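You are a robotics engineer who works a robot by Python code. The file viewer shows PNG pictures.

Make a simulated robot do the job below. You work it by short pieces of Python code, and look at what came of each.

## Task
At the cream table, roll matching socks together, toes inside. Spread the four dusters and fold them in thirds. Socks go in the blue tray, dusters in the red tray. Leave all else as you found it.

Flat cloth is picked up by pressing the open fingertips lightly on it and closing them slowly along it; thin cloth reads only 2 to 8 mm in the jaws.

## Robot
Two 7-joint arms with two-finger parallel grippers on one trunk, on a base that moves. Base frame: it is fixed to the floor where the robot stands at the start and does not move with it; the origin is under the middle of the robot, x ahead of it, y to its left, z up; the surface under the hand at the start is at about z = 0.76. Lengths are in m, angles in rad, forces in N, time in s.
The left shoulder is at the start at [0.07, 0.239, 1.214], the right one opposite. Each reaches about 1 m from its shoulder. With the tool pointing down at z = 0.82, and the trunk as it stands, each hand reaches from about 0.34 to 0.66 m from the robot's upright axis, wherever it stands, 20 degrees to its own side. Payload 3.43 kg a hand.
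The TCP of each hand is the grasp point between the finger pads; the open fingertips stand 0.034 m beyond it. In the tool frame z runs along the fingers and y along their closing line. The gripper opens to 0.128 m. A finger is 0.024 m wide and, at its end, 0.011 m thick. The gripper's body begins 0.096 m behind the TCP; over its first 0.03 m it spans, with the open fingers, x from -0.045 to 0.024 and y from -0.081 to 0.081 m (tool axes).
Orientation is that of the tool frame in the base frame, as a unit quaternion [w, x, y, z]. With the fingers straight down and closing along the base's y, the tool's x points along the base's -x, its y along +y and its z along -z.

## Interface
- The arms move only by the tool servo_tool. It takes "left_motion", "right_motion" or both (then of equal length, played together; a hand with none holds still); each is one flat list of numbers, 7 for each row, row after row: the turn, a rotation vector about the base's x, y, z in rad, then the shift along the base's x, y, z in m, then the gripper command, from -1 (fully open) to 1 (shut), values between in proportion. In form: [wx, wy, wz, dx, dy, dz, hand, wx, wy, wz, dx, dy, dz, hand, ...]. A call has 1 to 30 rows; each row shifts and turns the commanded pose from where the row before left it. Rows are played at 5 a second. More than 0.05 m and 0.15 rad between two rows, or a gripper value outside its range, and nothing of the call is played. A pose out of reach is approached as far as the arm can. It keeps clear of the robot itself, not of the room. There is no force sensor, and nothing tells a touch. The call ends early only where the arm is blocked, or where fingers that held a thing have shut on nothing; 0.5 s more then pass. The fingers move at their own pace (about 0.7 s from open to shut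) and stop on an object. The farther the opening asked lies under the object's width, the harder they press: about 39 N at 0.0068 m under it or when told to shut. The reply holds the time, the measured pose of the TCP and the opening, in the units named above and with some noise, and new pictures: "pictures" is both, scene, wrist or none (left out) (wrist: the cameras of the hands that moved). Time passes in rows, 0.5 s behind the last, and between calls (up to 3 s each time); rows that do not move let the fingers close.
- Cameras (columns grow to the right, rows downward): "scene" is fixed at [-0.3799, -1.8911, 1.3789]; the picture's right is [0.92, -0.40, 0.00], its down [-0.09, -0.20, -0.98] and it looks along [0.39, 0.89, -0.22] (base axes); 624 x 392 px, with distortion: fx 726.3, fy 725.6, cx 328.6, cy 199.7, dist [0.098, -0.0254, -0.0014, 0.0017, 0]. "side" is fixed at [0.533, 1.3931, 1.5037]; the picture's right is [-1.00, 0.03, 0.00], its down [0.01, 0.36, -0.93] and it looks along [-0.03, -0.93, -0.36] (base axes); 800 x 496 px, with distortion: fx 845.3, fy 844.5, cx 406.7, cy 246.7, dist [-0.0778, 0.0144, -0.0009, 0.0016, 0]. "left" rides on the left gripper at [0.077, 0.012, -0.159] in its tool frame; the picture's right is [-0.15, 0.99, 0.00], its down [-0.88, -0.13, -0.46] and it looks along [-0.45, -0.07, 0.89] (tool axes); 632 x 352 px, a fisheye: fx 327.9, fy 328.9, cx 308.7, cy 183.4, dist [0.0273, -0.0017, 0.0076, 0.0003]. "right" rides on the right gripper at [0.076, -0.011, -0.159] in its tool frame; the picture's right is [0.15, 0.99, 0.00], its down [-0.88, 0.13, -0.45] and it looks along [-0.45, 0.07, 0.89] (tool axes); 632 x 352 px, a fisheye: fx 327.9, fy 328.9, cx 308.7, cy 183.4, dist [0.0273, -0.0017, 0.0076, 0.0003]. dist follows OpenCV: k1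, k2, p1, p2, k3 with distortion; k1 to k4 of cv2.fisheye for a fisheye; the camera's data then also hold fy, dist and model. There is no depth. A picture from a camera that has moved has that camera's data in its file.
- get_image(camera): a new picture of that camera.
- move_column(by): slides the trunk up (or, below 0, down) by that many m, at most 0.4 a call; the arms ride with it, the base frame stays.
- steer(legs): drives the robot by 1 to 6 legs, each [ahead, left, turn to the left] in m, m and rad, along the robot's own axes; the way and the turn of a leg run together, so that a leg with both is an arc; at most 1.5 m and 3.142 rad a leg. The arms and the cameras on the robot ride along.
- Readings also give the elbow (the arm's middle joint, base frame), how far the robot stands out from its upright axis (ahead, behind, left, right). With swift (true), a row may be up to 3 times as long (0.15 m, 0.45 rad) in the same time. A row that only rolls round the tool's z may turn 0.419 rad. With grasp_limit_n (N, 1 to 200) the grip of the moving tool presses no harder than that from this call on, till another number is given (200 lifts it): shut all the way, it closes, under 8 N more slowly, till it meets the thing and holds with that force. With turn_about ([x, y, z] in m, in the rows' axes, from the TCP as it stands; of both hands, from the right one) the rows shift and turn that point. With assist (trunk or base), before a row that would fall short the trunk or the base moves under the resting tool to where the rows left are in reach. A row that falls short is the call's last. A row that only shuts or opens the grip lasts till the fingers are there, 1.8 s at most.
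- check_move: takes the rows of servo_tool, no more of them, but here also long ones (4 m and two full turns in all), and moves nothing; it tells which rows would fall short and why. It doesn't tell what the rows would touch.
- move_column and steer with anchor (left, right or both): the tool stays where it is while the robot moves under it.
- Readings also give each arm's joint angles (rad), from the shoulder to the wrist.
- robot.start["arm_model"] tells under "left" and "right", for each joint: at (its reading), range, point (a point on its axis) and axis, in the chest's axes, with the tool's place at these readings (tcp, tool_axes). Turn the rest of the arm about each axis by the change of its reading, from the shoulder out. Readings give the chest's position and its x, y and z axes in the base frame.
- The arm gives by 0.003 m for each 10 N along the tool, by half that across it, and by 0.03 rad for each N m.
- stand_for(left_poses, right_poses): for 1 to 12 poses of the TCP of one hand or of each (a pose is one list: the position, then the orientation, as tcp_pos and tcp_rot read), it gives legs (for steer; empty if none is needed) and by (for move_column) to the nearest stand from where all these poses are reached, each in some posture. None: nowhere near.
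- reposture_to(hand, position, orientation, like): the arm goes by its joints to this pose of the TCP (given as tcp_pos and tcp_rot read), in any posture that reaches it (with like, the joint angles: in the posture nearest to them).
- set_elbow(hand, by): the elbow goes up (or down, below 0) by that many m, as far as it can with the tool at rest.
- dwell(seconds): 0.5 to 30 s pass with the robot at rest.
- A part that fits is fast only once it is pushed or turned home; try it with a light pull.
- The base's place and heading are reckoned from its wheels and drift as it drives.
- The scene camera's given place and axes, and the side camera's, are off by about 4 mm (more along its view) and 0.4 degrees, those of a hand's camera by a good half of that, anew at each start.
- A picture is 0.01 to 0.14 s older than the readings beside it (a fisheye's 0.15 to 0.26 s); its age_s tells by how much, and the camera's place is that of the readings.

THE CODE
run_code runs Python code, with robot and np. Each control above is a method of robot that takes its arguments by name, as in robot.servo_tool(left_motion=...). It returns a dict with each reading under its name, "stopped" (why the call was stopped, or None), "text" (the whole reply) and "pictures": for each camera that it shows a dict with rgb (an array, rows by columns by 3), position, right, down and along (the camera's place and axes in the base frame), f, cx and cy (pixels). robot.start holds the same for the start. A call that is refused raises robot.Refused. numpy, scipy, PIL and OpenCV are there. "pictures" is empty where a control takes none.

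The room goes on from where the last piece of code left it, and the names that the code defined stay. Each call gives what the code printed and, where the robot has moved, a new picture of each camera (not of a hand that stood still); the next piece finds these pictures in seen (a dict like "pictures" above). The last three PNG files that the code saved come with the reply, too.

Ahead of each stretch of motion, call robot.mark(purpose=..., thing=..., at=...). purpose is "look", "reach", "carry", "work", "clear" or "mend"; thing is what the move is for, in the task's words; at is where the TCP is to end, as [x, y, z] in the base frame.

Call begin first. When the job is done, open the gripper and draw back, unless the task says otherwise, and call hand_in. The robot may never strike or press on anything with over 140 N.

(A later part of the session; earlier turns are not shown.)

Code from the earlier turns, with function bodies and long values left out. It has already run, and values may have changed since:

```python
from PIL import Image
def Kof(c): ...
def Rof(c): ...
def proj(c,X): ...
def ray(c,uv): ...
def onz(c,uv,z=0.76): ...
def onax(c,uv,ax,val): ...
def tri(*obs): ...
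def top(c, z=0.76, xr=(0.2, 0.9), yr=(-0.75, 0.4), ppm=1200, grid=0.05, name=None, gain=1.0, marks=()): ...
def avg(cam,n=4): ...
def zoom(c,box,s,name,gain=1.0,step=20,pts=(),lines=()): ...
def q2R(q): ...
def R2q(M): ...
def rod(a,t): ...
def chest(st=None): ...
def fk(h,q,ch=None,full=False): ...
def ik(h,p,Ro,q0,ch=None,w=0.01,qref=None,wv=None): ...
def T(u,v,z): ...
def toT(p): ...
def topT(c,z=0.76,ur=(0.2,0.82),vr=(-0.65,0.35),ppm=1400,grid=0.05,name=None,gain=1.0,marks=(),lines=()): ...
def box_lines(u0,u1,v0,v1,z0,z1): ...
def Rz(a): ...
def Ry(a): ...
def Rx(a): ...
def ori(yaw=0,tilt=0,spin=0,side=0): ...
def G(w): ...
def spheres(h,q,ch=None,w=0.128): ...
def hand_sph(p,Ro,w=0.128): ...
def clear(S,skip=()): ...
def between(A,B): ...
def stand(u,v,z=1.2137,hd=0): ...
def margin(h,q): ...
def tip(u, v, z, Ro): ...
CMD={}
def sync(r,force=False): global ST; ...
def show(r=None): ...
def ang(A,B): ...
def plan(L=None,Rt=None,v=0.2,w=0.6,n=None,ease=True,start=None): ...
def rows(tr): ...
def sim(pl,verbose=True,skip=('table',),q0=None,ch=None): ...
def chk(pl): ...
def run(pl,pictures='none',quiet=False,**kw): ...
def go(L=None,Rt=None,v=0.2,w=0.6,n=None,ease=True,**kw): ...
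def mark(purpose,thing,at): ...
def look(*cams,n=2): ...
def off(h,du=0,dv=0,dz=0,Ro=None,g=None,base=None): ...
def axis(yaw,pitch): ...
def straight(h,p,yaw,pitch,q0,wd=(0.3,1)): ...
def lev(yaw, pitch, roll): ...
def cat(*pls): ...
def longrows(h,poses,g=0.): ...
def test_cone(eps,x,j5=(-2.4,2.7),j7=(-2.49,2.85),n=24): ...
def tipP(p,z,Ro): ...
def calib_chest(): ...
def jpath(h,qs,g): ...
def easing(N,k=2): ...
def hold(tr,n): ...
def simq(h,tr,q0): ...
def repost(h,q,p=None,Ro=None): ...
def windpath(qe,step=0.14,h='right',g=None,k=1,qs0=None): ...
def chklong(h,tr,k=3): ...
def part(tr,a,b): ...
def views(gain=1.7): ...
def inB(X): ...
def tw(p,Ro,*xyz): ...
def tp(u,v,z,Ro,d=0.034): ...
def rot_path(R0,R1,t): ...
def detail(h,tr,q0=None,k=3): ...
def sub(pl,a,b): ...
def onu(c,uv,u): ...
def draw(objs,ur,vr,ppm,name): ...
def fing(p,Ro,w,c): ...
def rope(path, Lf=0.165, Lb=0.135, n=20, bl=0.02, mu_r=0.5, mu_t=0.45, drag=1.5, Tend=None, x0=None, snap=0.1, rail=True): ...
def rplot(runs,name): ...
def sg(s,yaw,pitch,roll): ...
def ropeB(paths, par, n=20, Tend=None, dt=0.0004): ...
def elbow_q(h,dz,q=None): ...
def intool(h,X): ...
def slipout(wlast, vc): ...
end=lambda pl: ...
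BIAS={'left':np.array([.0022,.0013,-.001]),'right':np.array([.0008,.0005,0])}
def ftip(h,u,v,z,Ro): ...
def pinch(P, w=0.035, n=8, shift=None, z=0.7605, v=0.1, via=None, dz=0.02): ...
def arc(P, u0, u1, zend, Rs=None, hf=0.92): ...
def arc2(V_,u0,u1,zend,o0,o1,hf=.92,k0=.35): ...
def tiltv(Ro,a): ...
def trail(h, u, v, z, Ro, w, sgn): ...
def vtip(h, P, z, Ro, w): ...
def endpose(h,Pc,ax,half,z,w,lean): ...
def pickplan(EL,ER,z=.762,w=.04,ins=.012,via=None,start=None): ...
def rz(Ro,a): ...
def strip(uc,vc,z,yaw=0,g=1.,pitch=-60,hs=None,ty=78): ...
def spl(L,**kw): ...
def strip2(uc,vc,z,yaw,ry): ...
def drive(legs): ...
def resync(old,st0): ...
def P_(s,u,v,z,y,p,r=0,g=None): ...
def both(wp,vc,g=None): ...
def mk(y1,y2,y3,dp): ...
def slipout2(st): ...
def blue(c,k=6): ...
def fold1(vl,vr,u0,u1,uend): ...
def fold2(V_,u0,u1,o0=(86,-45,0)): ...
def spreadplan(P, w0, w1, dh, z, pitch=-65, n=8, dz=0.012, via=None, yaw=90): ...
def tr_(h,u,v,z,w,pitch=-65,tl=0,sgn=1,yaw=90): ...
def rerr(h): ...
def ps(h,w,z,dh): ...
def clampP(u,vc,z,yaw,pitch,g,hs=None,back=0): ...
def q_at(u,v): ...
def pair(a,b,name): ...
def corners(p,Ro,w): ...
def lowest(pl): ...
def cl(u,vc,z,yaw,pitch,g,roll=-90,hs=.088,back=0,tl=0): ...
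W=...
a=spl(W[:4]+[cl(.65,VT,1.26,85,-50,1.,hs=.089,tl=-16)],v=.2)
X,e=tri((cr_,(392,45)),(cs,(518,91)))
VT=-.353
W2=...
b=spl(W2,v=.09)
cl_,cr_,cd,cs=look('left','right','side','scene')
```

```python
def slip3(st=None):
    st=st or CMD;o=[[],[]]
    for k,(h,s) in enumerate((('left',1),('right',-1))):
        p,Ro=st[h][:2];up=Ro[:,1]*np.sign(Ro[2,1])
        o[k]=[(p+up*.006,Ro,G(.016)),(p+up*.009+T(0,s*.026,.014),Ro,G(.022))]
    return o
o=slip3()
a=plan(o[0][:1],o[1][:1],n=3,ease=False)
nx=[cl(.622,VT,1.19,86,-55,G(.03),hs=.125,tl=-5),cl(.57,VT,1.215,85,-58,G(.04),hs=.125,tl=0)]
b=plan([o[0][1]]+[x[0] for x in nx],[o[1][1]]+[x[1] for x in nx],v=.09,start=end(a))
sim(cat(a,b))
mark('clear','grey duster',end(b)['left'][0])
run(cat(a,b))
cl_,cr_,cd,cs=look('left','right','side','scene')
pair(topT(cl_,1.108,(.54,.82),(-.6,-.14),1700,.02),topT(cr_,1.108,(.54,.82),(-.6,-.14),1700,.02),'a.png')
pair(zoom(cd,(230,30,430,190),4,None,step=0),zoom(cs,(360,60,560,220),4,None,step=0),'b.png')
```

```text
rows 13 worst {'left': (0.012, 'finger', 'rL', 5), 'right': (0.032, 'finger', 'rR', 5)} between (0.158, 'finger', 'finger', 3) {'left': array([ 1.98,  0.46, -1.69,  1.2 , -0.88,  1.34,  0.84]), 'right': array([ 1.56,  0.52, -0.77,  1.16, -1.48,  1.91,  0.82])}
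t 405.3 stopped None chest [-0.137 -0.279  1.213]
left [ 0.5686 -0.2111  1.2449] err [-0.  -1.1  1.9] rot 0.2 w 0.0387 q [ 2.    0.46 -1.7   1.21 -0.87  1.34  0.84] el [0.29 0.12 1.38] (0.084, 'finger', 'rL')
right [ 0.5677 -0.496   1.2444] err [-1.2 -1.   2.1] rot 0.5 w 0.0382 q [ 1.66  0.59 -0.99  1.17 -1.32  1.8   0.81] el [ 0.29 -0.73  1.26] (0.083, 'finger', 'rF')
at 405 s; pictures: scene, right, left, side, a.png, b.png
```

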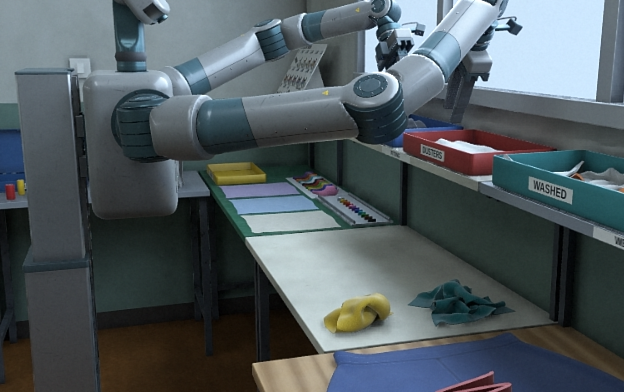

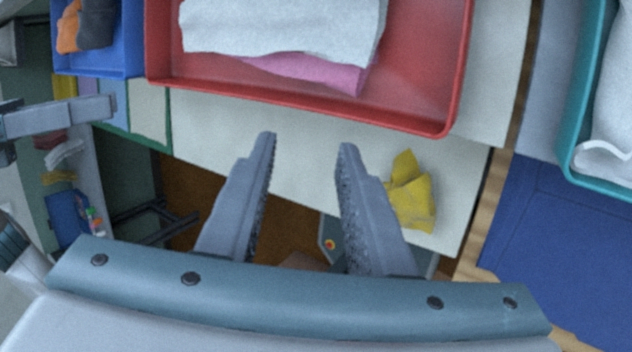

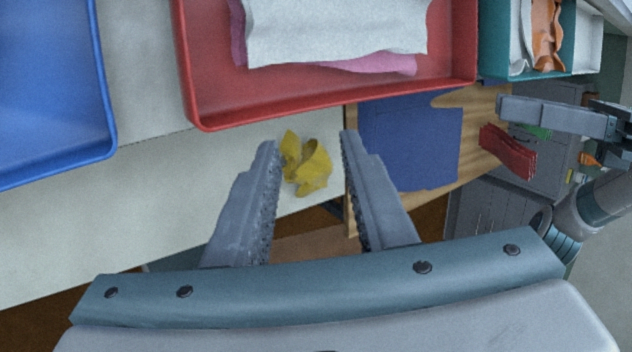

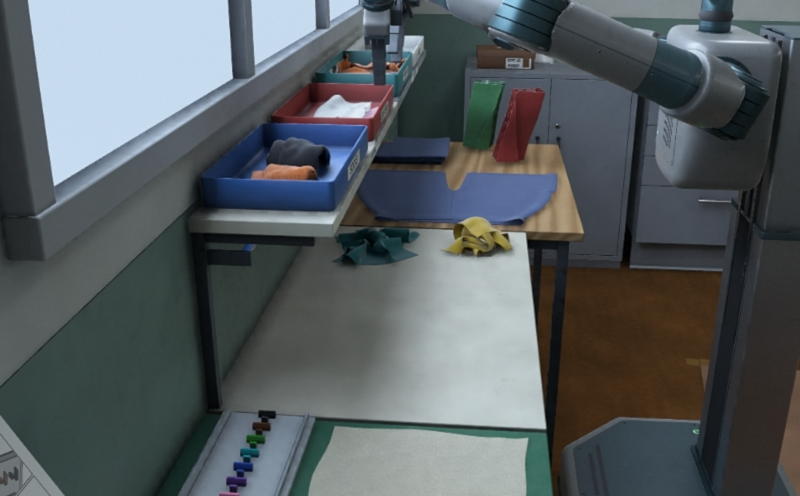

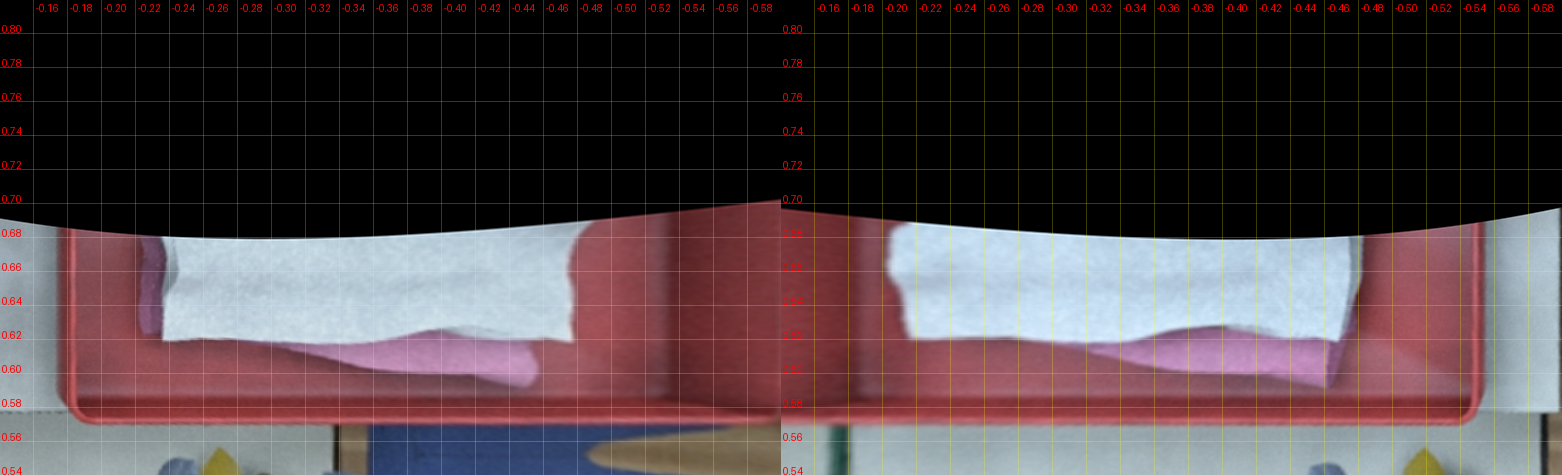

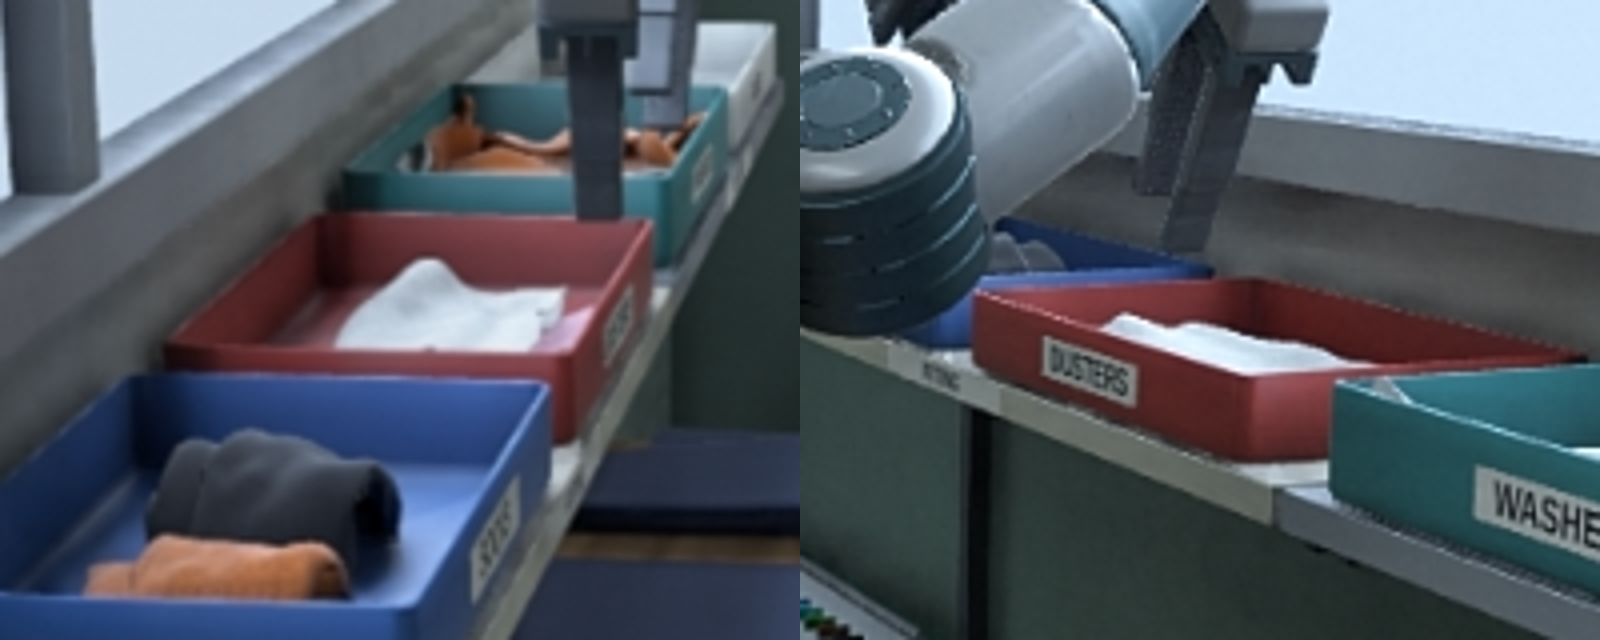

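```python
cl_,cr_,cd,cs=look('left','right','side','scene',n=5)
def quad(ims,name):
    w=max(i.width for i in ims);h=max(i.height for i in ims)
    im=Image.new('RGB',(2*w,h*((len(ims)+1)//2)))
    for k,i in enumerate(ims): im.paste(i,((k%2)*w,(k//2)*h))
    im.save(name)
quad([zoom(cd,(435,205,525,265),9,None,1.2,10),zoom(cs,(312,282,402,342),9,None,1.2,10),zoom(cl_,(255,122,355,202),6.7,None,1.2,10),zoom(cr_,(355,142,475,242),5.4,None,1.2,10)],'a.png')
quad([zoom(cd,(325,215,425,275),8,None,1.7,10),zoom(cs,(402,270,522,335),6.7,None,1.7,10)],'b.png')
Y0=dict(l=cl_,r=cr_,d=cd,s=cs)
```

```text
at 405 s; pictures: a.png, b.png
```

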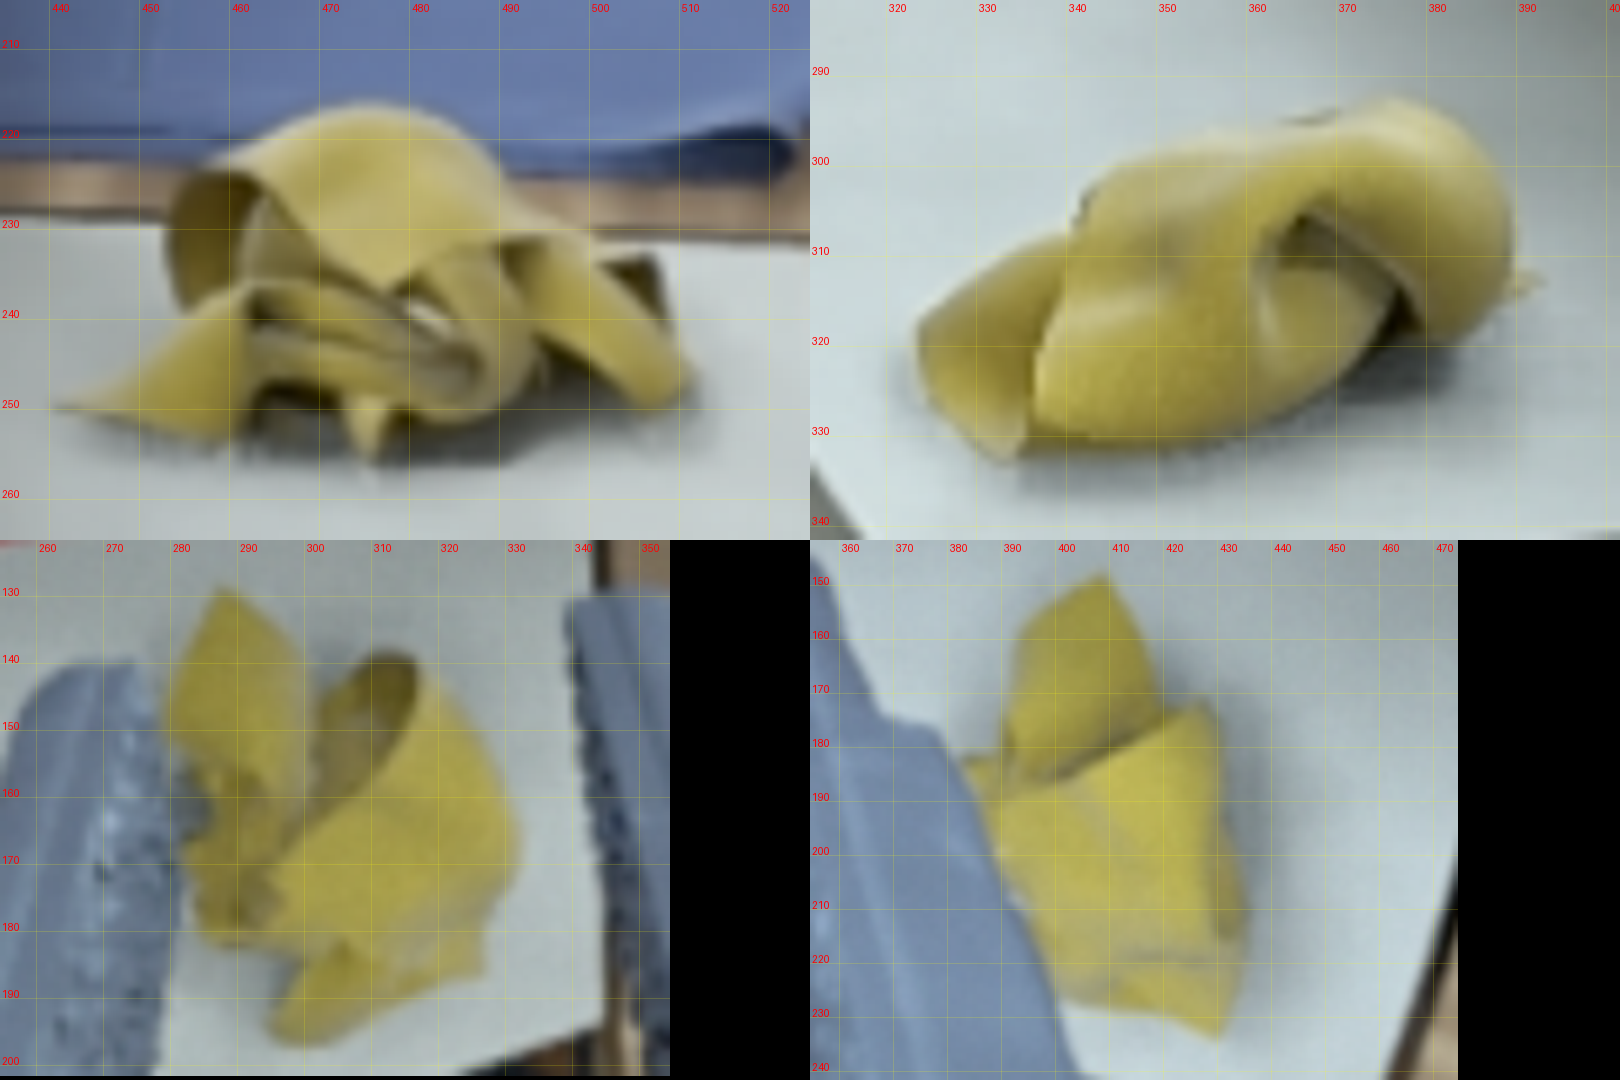

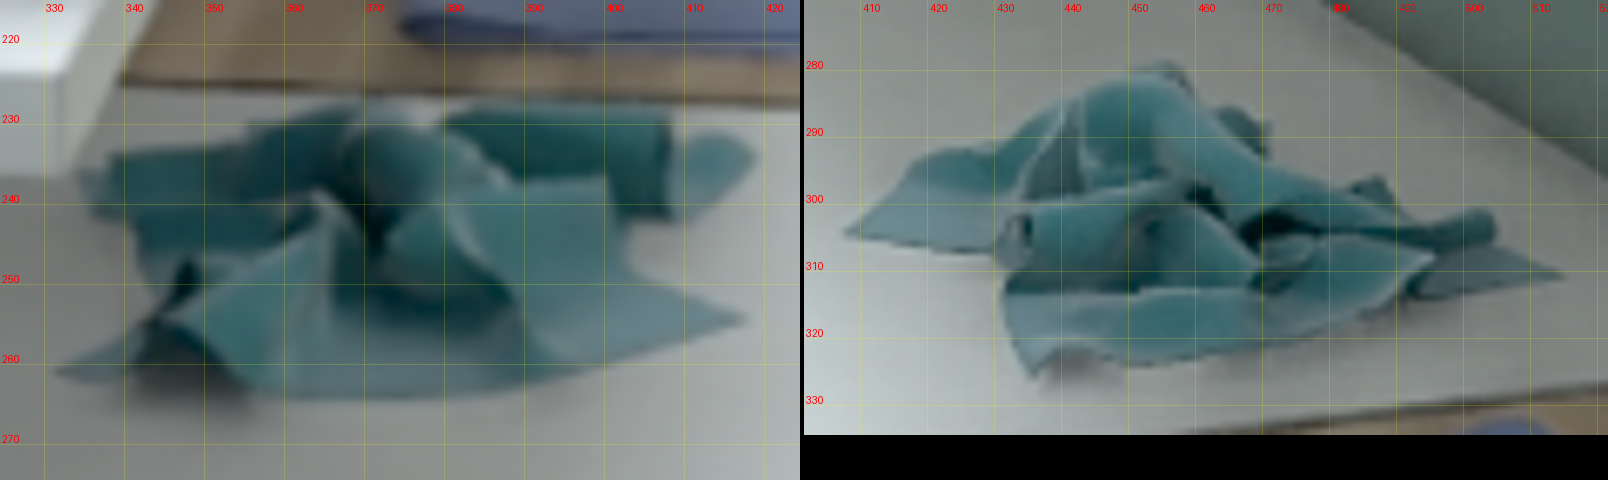

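```python
def PB(h,u,v,z,y,p,r=0,g=None):
    s=1 if h=='left' else -1;x=P_(s,u,v,z,y,p,r,g);return (x[0]+T(*BIAS[h]),x[1],x[2])
L=[PB('left',.46,-.25,1.18,85,-55,-65,G(.04)),PB('left',.40,-.30,1.02,85,-48,-25,G(.04)),PB('left',.385,-.365,.865,85,-42,0,G(.04))]
Rr=[PB('right',.46,-.51,1.18,80,-57,-65,G(.04)),PB('right',.38,-.56,1.03,72,-55,-25,G(.04)),PB('right',.335,-.60,.875,66,-52,0,G(.04))]
a=plan(L,Rr,v=.22,w=.7);sim(a);chk(a);detail('right',a['right'],k=4);detail('left',a['left'],k=4);
```

```text
rows 14 worst {'left': (0.073, 'finger', 'yellow', 14), 'right': (0.061, 'finger', 'yellow', 14)} between (0.217, 'finger', 'finger', 1) {'left': array([ 1.39,  0.55, -1.82,  1.96, -1.83,  0.48, -0.02]), 'right': array([ 0.65,  1.42, -0.95,  2.14, -1.45,  0.82, -0.63])}
every row is in reach
0 [ 1.66  0.59 -0.99  1.17 -1.32  1.8   0.81] el [ 0.29 -0.73  1.26] (0.149, 'fore', 'win') (0.097, 'cam', 'win')
4 [ 1.48  0.87 -0.88  1.71 -1.25  1.69  0.66] el [ 0.22 -0.83  1.21] (0.196, 'fore', 'teal') (0.124, 'body', 'teal')
8 [ 1.17  1.13 -0.81  2.02 -1.3   1.45  0.18] el [ 0.12 -0.9   1.15] (0.183, 'fore', 'teal') (0.122, 'body', 'teal')
12 [ 0.79  1.37 -0.88  2.16 -1.42  1.01 -0.4 ] el [ 0.02 -0.93  1.15] (0.213, 'fore', 'teal') (0.171, 'body', 'teal')
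14 [ 0.65  1.42 -0.95  2.14 -1.45  0.82 -0.63] el [-0.01 -0.94  1.15] (0.234, 'fore', 'teal') (0.156, 'body', 'yellow')
0 [ 2.    0.46 -1.7   1.21 -0.87  1.34  0.84] el [0.29 0.12 1.37] (0.149, 'fore', 'win') (0.097, 'cam', 'win')
4 [ 1.96  0.64 -1.64  1.73 -0.99  1.11  0.7 ] el [0.27 0.19 1.35] (0.23, 'fore', 'bR') (0.14, 'body', 'bR')
8 [ 1.77  0.69 -1.67  2.01 -1.29  0.84  0.39] el [0.28 0.21 1.28] (0.165, 'fore', 'bF') (0.105, 'body', 'rL')
12 [ 1.5   0.61 -1.78  2.03 -1.71  0.58  0.1 ] el [0.3  0.18 1.18] (0.141, 'fore', 'shelf') (0.112, 'body', 'shelf')
14 [ 1.39  0.55 -1.82  1.96 -1.83  0.48 -0.02] el [0.31 0.15 1.14] (0.144, 'fore', 'shelf') (0.136, 'wrist', 'shelf')
at 405 s; pictures: scene, side
```

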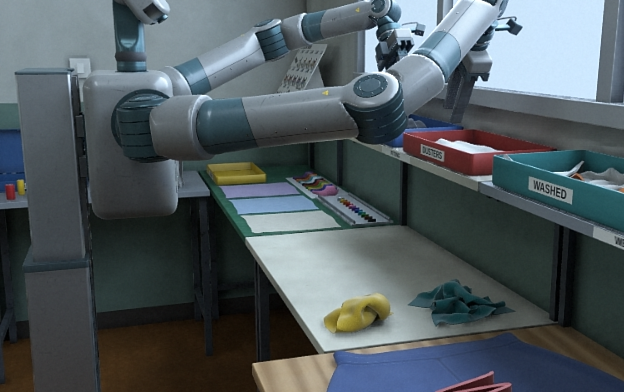

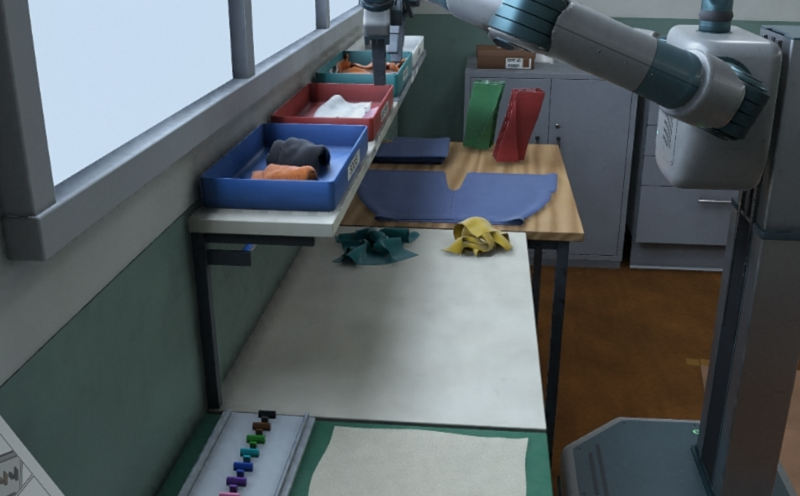

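```python
mark('reach','yellow duster',L[-1][0])
run(a)
cl_,cr_,cd,cs=look('left','right','side','scene',n=4)
Y1=dict(l=cl_,r=cr_,d=cd,s=cs)
zoom(cl_,(170,0,450,180),5,'a.png',1.1,20);zoom(cr_,(170,0,450,180),5,'b.png',1.1,20);
```

```text
t 409.5 stopped None chest [-0.139 -0.28   1.214]
left [ 0.3834 -0.3407  0.8887] err [ 0.4 -1.   1.7] rot 0.6 w 0.0387 q [ 1.41  0.55 -1.84  1.97 -1.87  0.47  0.03] el [0.3  0.15 1.14] (0.075, 'finger', 'yellow')
right [ 0.3268 -0.6202  0.9012] err [-0.2 -2.1  0.9] rot 0.3 w 0.0382 q [ 0.6   1.43 -0.88  2.15 -1.46  0.82 -0.62] el [-0.01 -0.94  1.15] (0.065, 'finger', 'yellow')
at 410 s; pictures: scene, right, left, side, a.png, b.png
```

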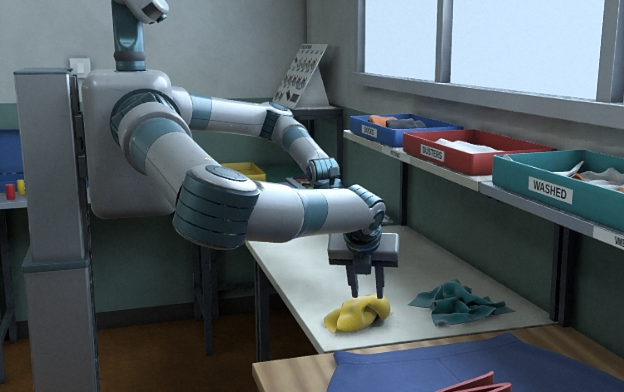

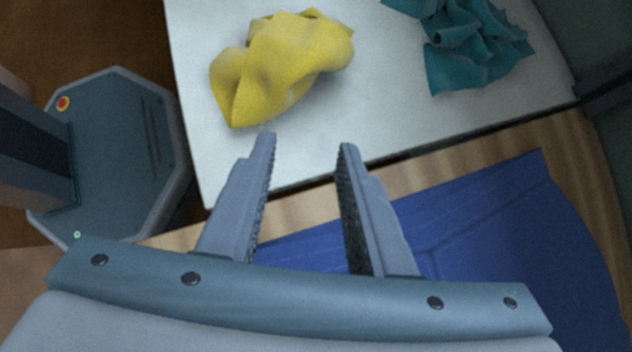

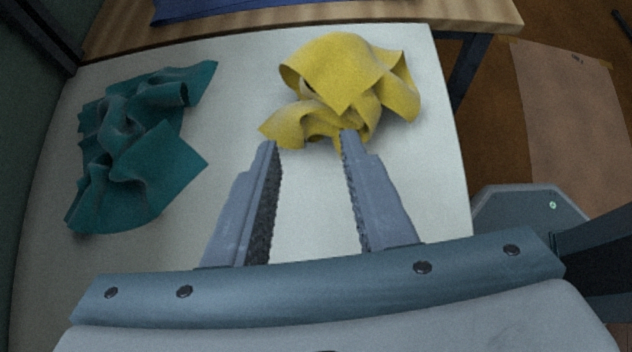

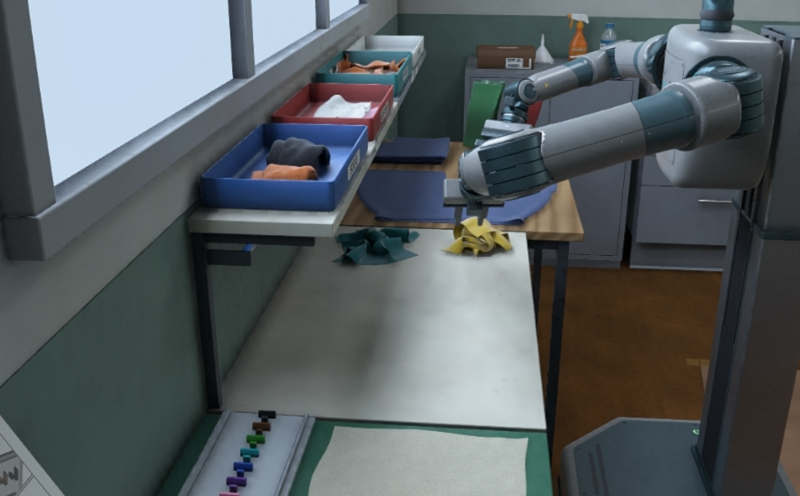

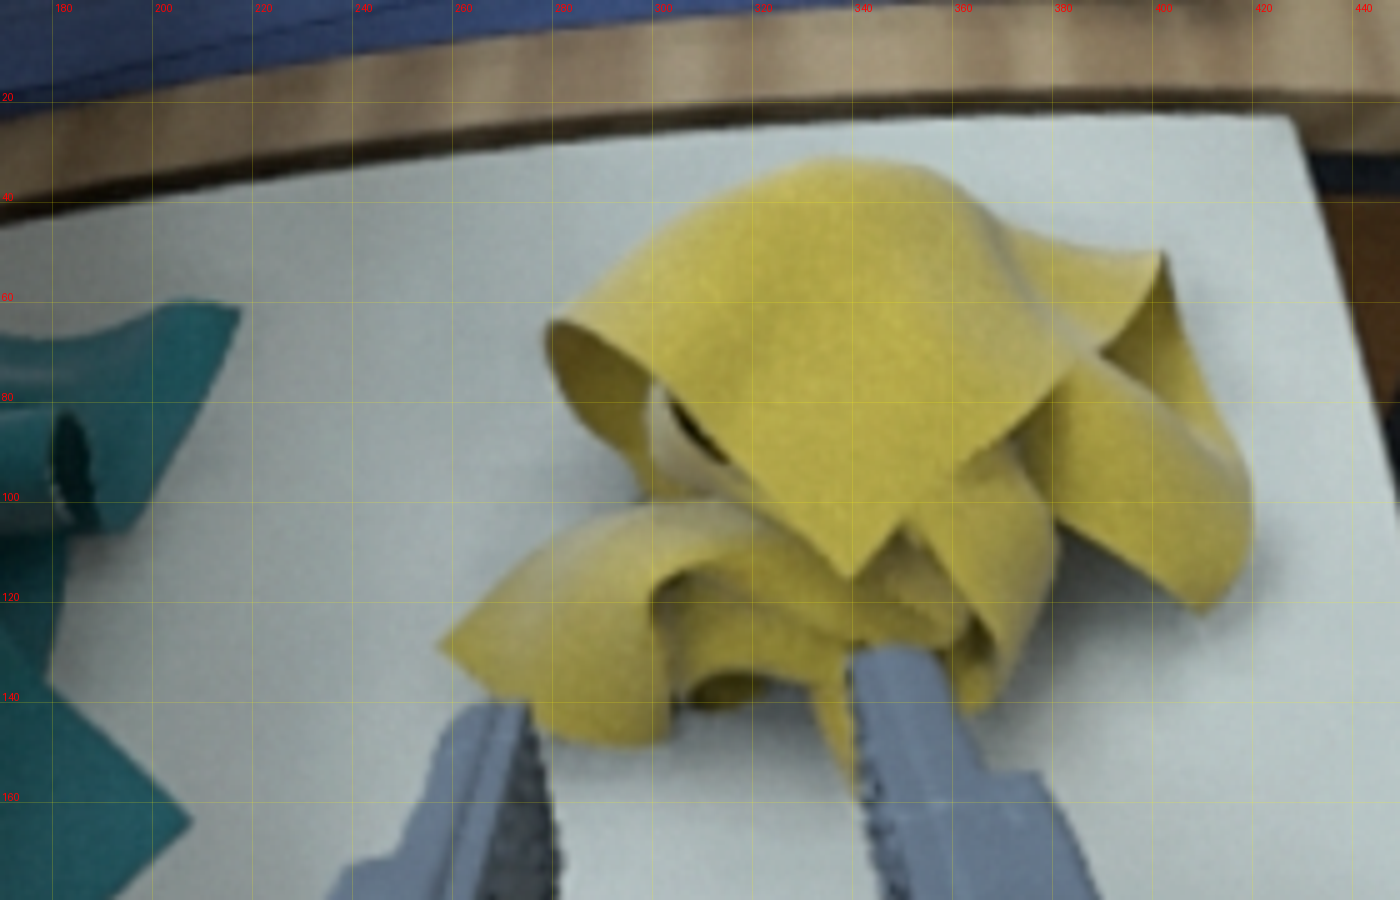

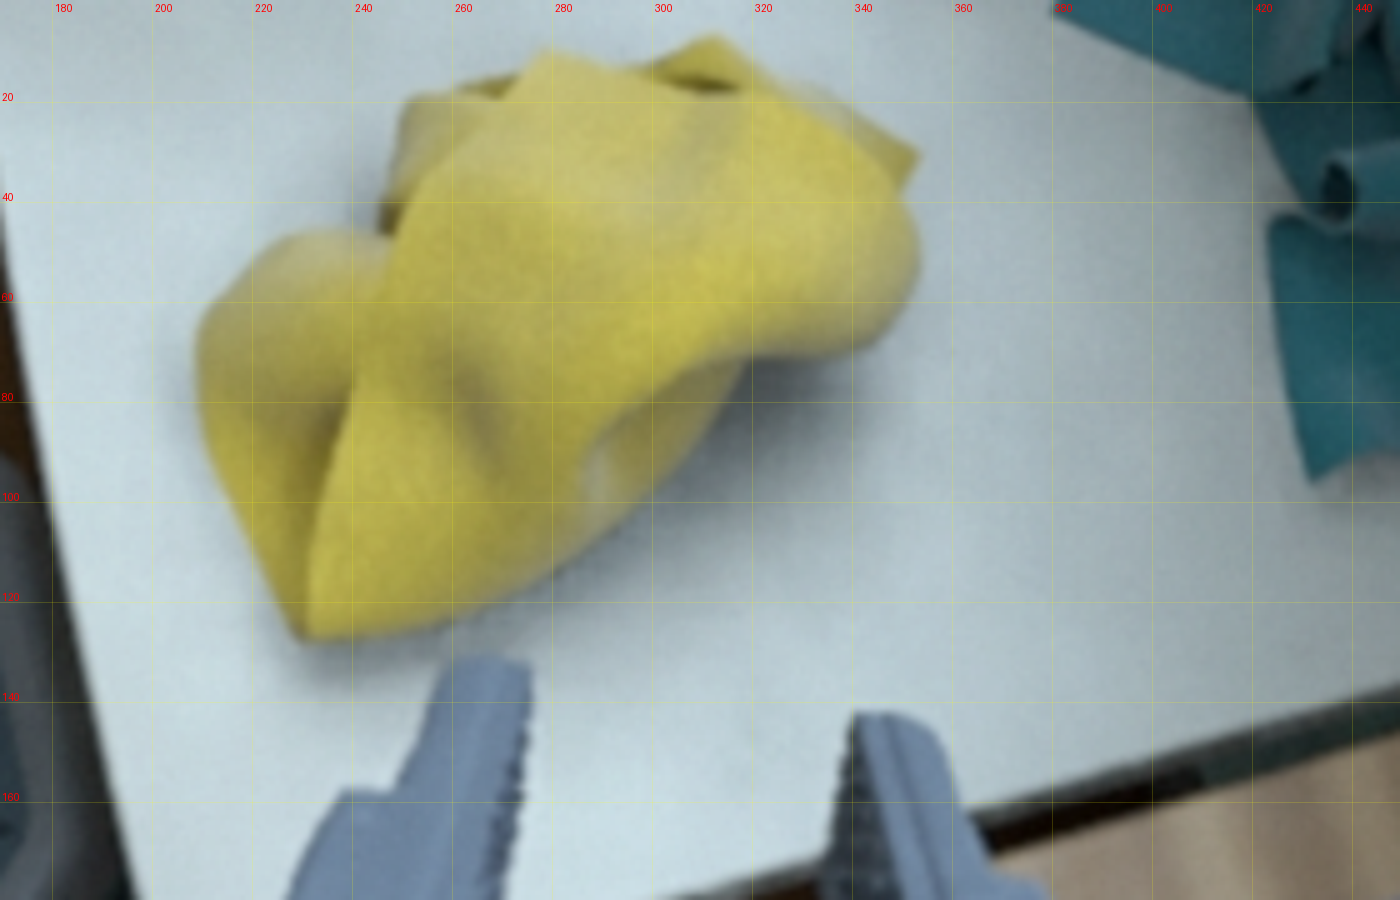

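```python
def t3(*o):
    X,e=tri(*o);return toT(X).round(4),e
print('B',t3((Y1['l'],(339,115)),(Y1['r'],(279,10)),(Y0['d'],(477.3,237.3))))
print('B lr',t3((Y1['l'],(339,115)),(Y1['r'],(279,10))))
print('A',t3((Y1['l'],(257,129)),(Y1['r'],(353.5,30)),(Y0['d'],(440,250))))
print('loop',t3((Y1['l'],(279,65)),(Y0['d'],(454,224.5))))
print('edge2',t3((Y1['l'],(381,77)),(Y0['d'],(489.5,231.3))))
print('edge2b',t3((Y1['l'],(402,50)),(Y0['d'],(507,233))))
print('under',t3((Y1['l'],(362,124)),(Y0['d'],(488,244))))
print('under2',t3((Y1['l'],(303,115)),(Y0['d'],(462,237.5))))
print('under3',t3((Y1['l'],(352,104)),(Y0['d'],(480.5,236))))
zoom(Y0['d'],(435,205,525,265),14,'a.png',1.2,5);
```

```text
B (array([ 0.3652, -0.4305,  0.8042]), [0.0005, 0.0009, 0.0011])
B lr (array([ 0.3656, -0.4306,  0.805 ]), [0.0004, 0.0004])
A (array([ 0.4522, -0.446 ,  0.7625]), [0.0013, 0.0007, 0.0009])
loop (array([ 0.421 , -0.4873,  0.8132]), [0.0011, 0.0011])
edge2 (array([ 0.3299, -0.4679,  0.8076]), [0.006, 0.006])
edge2b (array([ 0.2916, -0.5284,  0.7812]), [0.0005, 0.0005])
under (array([ 0.3414, -0.4312,  0.7869]), [0.0028, 0.0028])
under2 (array([ 0.3993, -0.4364,  0.7993]), [0.0013, 0.0013])
under3 (array([ 0.3549, -0.4431,  0.8026]), [0.002, 0.002])
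at 410 s; pictures: a.png
```

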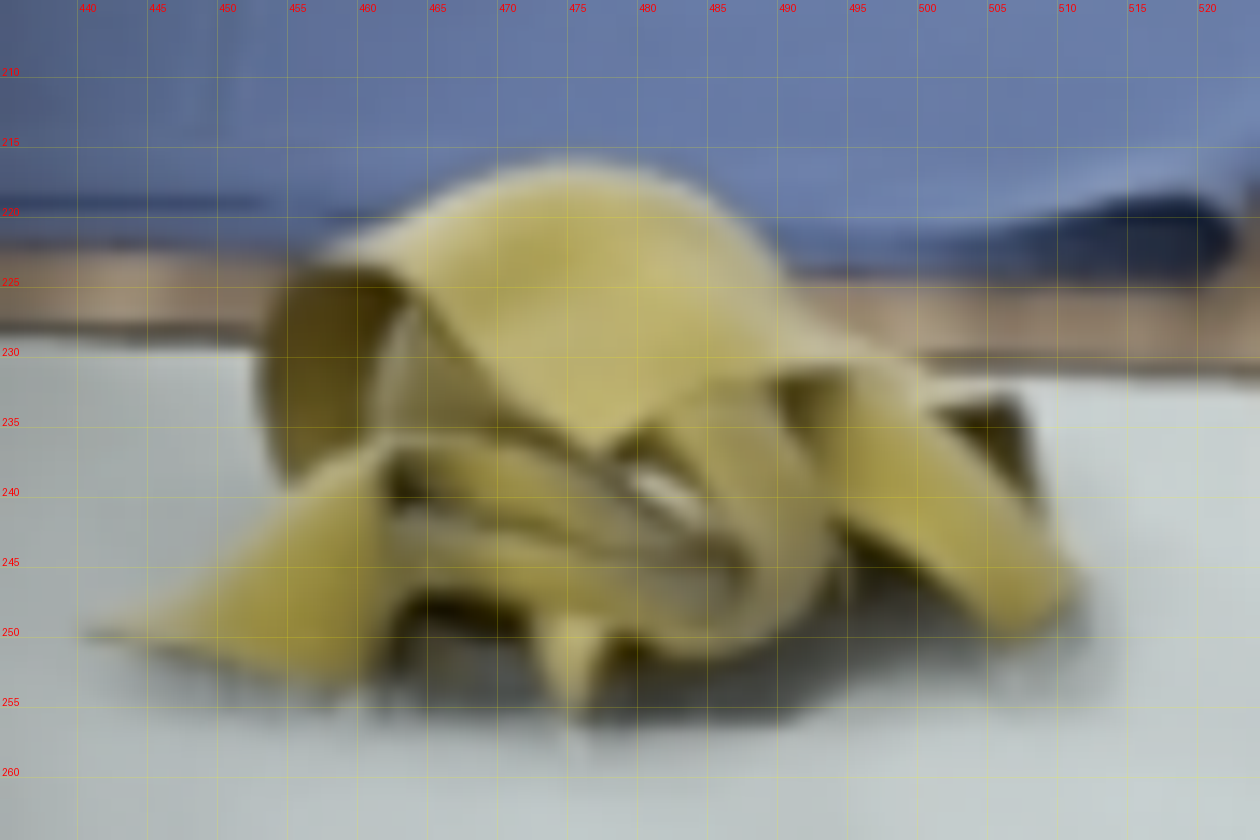

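```python
def match(c1,p1,c2,poly):
    # 3D points for pixels p1 in c1 lying on the polyline poly in c2
    poly=np.array(poly,float);pp=np.concatenate([np.linspace(poly[i],poly[i+1],40) for i in range(len(poly)-1)]);o=[]
    for p in p1:
        best=min(((tri((c1,p),(c2,q))[1][0],k) for k,q in enumerate(pp)))
        X,e=tri((c1,p),(c2,pp[best[1]]));o.append(toT(X));print(p,pp[best[1]].round(1),toT(X).round(4),e)
    return np.array(o)
print('-v edge');e1=match(Y1['l'],[(265,121),(272,114),(280,108),(290,103),(300,100)],Y0['r'],[(407,148),(413,158),(418,172)])
print('+v edge');e2=match(Y1['l'],[(267,138),(280,146),(295,148.5),(303,146)],Y0['r'],[(407,148),(392,158),(390,170),(389,183)])
for p in[(257,129),(267,138),(280,146),(295,148.5),(303,146)]: print(p,toT(onz(Y1['l'],p,.762)).round(4))
quad([topT(Y1['l'],.765,(.26,.52),(-.6,-.36),2800,.02),topT(Y0['r'],.765,(.26,.52),(-.6,-.36),2800,.02)],'a.png')
```

```text
-v edge
(265, 121) [411.2 154.9] [ 0.4421 -0.4534  0.7661] [0.0001, 0.0001]
(272, 114) [413.5 159.4] [ 0.4348 -0.4602  0.7678] [0.0002, 0.0002]
(280, 108) [415.3 164.5] [ 0.4262 -0.466   0.7693] [0.0002, 0.0002]
(290, 103) [417.4 170.2] [ 0.4157 -0.4722  0.7684] [0.0001, 0.0001]
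(300, 100) [418. 172.] [ 0.4082 -0.4753  0.7654] [0.0032, 0.0032]
+v edge
(267, 138) [392.8 157.5] [ 0.4337 -0.4219  0.7859] [0.0, 0.0]
(280, 146) [391.5 160.8] [ 0.4229 -0.4179  0.7758] [0.0001, 0.0001]
(295, 148.5) [390.6 166.3] [ 0.4091 -0.4168  0.7709] [0.0, 0.0]
(303, 146) [390.  170.3] [ 0.4011 -0.4177  0.7734] [0.0001, 0.0001]
(257, 129) [ 0.4513 -0.4469  0.762 ]
(267, 138) [ 0.4399 -0.4353  0.762 ]
(280, 146) [ 0.4259 -0.4251  0.762 ]
(295, 148.5) [ 0.4105 -0.4214  0.762 ]
(303, 146) [ 0.4025 -0.4237  0.762 ]
at 410 s; pictures: a.png
```

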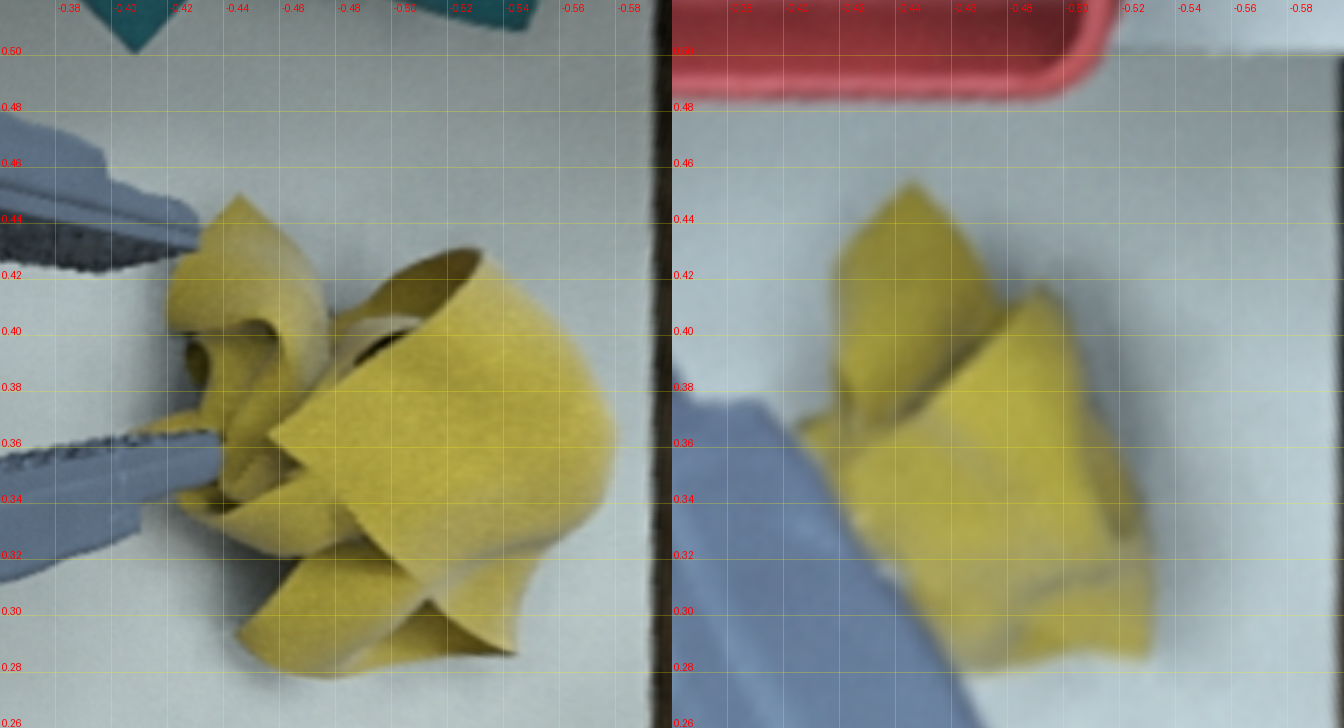

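```python
Rr=[PB('right',.385,-.53,.875,115,-72,0,G(.052)),PB('right',.432,-.455,.85,165,-87,0,G(.062)),PB('right',.436,-.445,.805,177,-90,0,G(.062))]
L=[PB('left',.385,-.25,.91,85,-36,0,G(.04)),PB('left',.39,-.13,.95,86,-28,0,G(.04)),PB('left',.39,-.09,.96,86,-25,0,G(.04))]
a=plan(L,Rr,v=.2,w=.7);q=sim(a,skip=('table','yellow'));chk(a);Q=detail('right',a['right'],k=3);
R2=[PB('right',.432,-.44,.84,170,-90,0,1.),PB('right',.42,-.39,1.0,130,-85,0,1.),PB('right',.41,-.31,1.2,80,-75,0,1.)]
st={'right':[PB('right',.435,-.445,.7605,177,-90,0,1.)[0],Rr[-1][1],1.]}
b=plan(None,R2,start=st);sim(b,skip=('table','yellow'),q0=q);detail('right',b['right'],q0=q['right'],k=3);
```

```text
rows 16 worst {'left': (0.102, 'finger', 'tealD', 1), 'right': (0.051, 'finger', 'tealD', 16)} between (0.252, 'finger', 'finger', 1) {'left': array([ 1.11,  1.19, -1.38,  1.89, -0.68,  0.8 , -1.38]), 'right': array([ 1.13,  0.59, -1.32,  1.78, -1.93,  1.64, -1.96])}
every row is in reach
0 [ 0.6   1.43 -0.88  2.15 -1.46  0.82 -0.62] el [-0.01 -0.94  1.15] (0.24, 'fore', 'teal') (0.16, 'body', 'yellow')
3 [ 0.78  1.2  -0.91  2.04 -1.49  1.2  -0.8 ] el [ 0.06 -0.91  1.1 ] (0.169, 'fore', 'teal') (0.148, 'body', 'shelf')
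6 [ 0.97  0.98 -1.    1.92 -1.55  1.51 -1.02] el [ 0.15 -0.86  1.08] (0.108, 'fore', 'teal') (0.098, 'body', 'shelf')
9 [ 1.08  0.81 -1.1   1.84 -1.63  1.67 -1.28] el [ 0.21 -0.81  1.08] (0.081, 'fore', 'rR') (0.068, 'body', 'shelf')
12 [ 1.15  0.67 -1.19  1.8  -1.74  1.72 -1.58] el [ 0.25 -0.76  1.08] (0.066, 'fore', 'rF') (0.058, 'wrist', 'rF')
15 [ 1.15  0.6  -1.3   1.79 -1.89  1.67 -1.91] el [ 0.27 -0.74  1.07] (0.07, 'fore', 'shelf') (0.062, 'wrist', 'shelf')
16 [ 1.13  0.59 -1.32  1.78 -1.93  1.64 -1.96] el [ 0.26 -0.73  1.06] (0.074, 'fore', 'shelf') (0.066, 'wrist', 'shelf')
rows 17 worst {'right': (0.051, 'finger', 'tealD', 1)} between (0.29, 'finger', 'body', 3) {'right': array([ 1.65,  0.36, -0.97,  1.73, -1.39,  1.91,  0.04])}
0 [ 1.13  0.59 -1.32  1.78 -1.93  1.64 -1.96] el [ 0.26 -0.73  1.06] (0.074, 'fore', 'shelf') (0.066, 'wrist', 'shelf')
3 [ 1.18  0.59 -1.27  1.83 -1.86  1.72 -1.75] el [ 0.27 -0.73  1.08] (0.081, 'fore', 'shelf') (0.073, 'wrist', 'shelf')
6 [ 1.27  0.54 -1.18  1.84 -1.72  1.84 -1.35] el [ 0.29 -0.72  1.11] (0.093, 'fore', 'rF') (0.06, 'body', 'shelf')
9 [ 1.36  0.48 -1.11  1.82 -1.59  1.91 -0.94] el [ 0.31 -0.69  1.15] (0.133, 'fore', 'rF') (0.061, 'body', 'rF')
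12 [ 1.46  0.44 -1.03  1.8  -1.48  1.92 -0.54] el [ 0.32 -0.68  1.19] (0.156, 'fore', 'teal') (0.102, 'body', 'rF')
15 [ 1.58  0.39 -0.99  1.76 -1.41  1.92 -0.14] el [ 0.33 -0.66  1.24] (0.16, 'elbow', 'teal') (0.169, 'body', 'rF')
17 [ 1.65  0.36 -0.97  1.73 -1.39  1.91  0.04] el [ 0.33 -0.65  1.26] (0.168, 'elbow', 'teal') (0.204, 'body', 'rF')
at 410 s; pictures: scene, side
```

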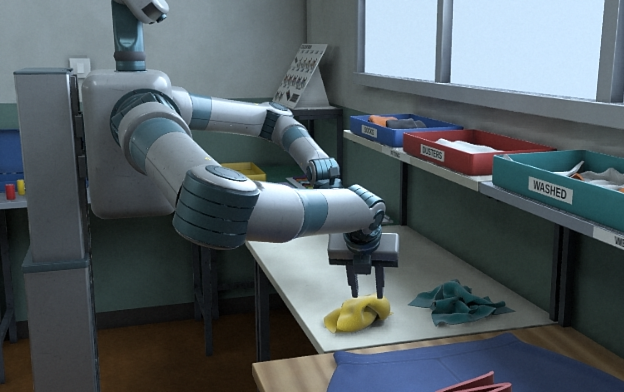

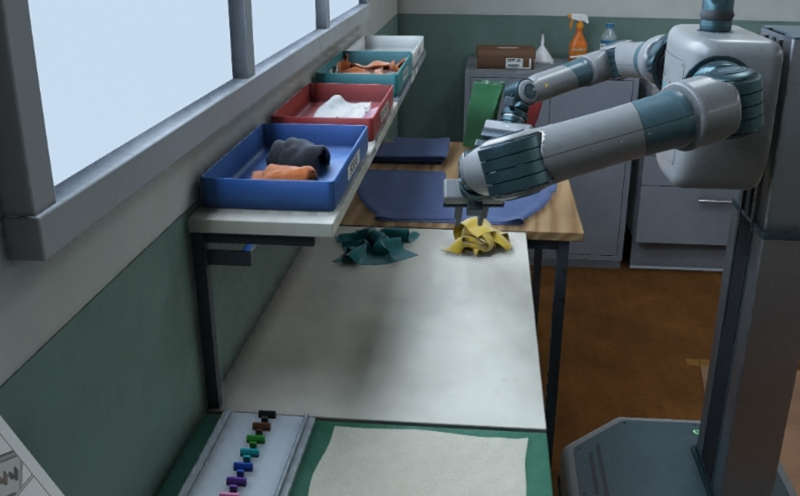

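```python
L=[PB('left',.38,-.26,.905,84,-37,0,G(.04)),PB('left',.37,-.17,.94,82,-30,0,G(.04)),PB('left',.365,-.135,.95,80,-27,0,G(.04))]
a=plan(L,Rr,v=.2,w=.7)
mark('reach','yellow duster',PB('right',.435,-.445,.7605,177,-90)[0])
run(a)
cl_,cr_,cd,cs=look('left','right','side','scene',n=3)
Y2=dict(l=cl_,r=cr_,d=cd,s=cs)
quad([zoom(cr_,(170,0,450,230),2.9,None,1.1,20),topT(cr_,.763,(.30,.52),(-.58,-.32),3000,.02,marks=[(.435,-.445+.031),(.435,-.445-.031)])],'a.png')
```

```text
t 414.0 stopped None chest [-0.139 -0.277  1.214]
left [ 0.3594 -0.1057  0.9663] err [-0.5 -0.6  1.7] rot 0.3 w 0.0387 q [ 1.19  1.21 -1.52  2.13 -0.93  0.5  -1.07] el [0.1  0.35 1.15] (0.154, 'body', 'shelf')
right [ 0.4362 -0.4454  0.8391] err [-0.3 -1.4  1.6] rot 0.4 w 0.0624 q [ 1.12  0.61 -1.3   1.81 -1.93  1.65 -1.96] el [ 0.26 -0.74  1.06] (-0.007, 'finger', 'yellow')
at 414 s; pictures: scene, right, left, side, a.png
```

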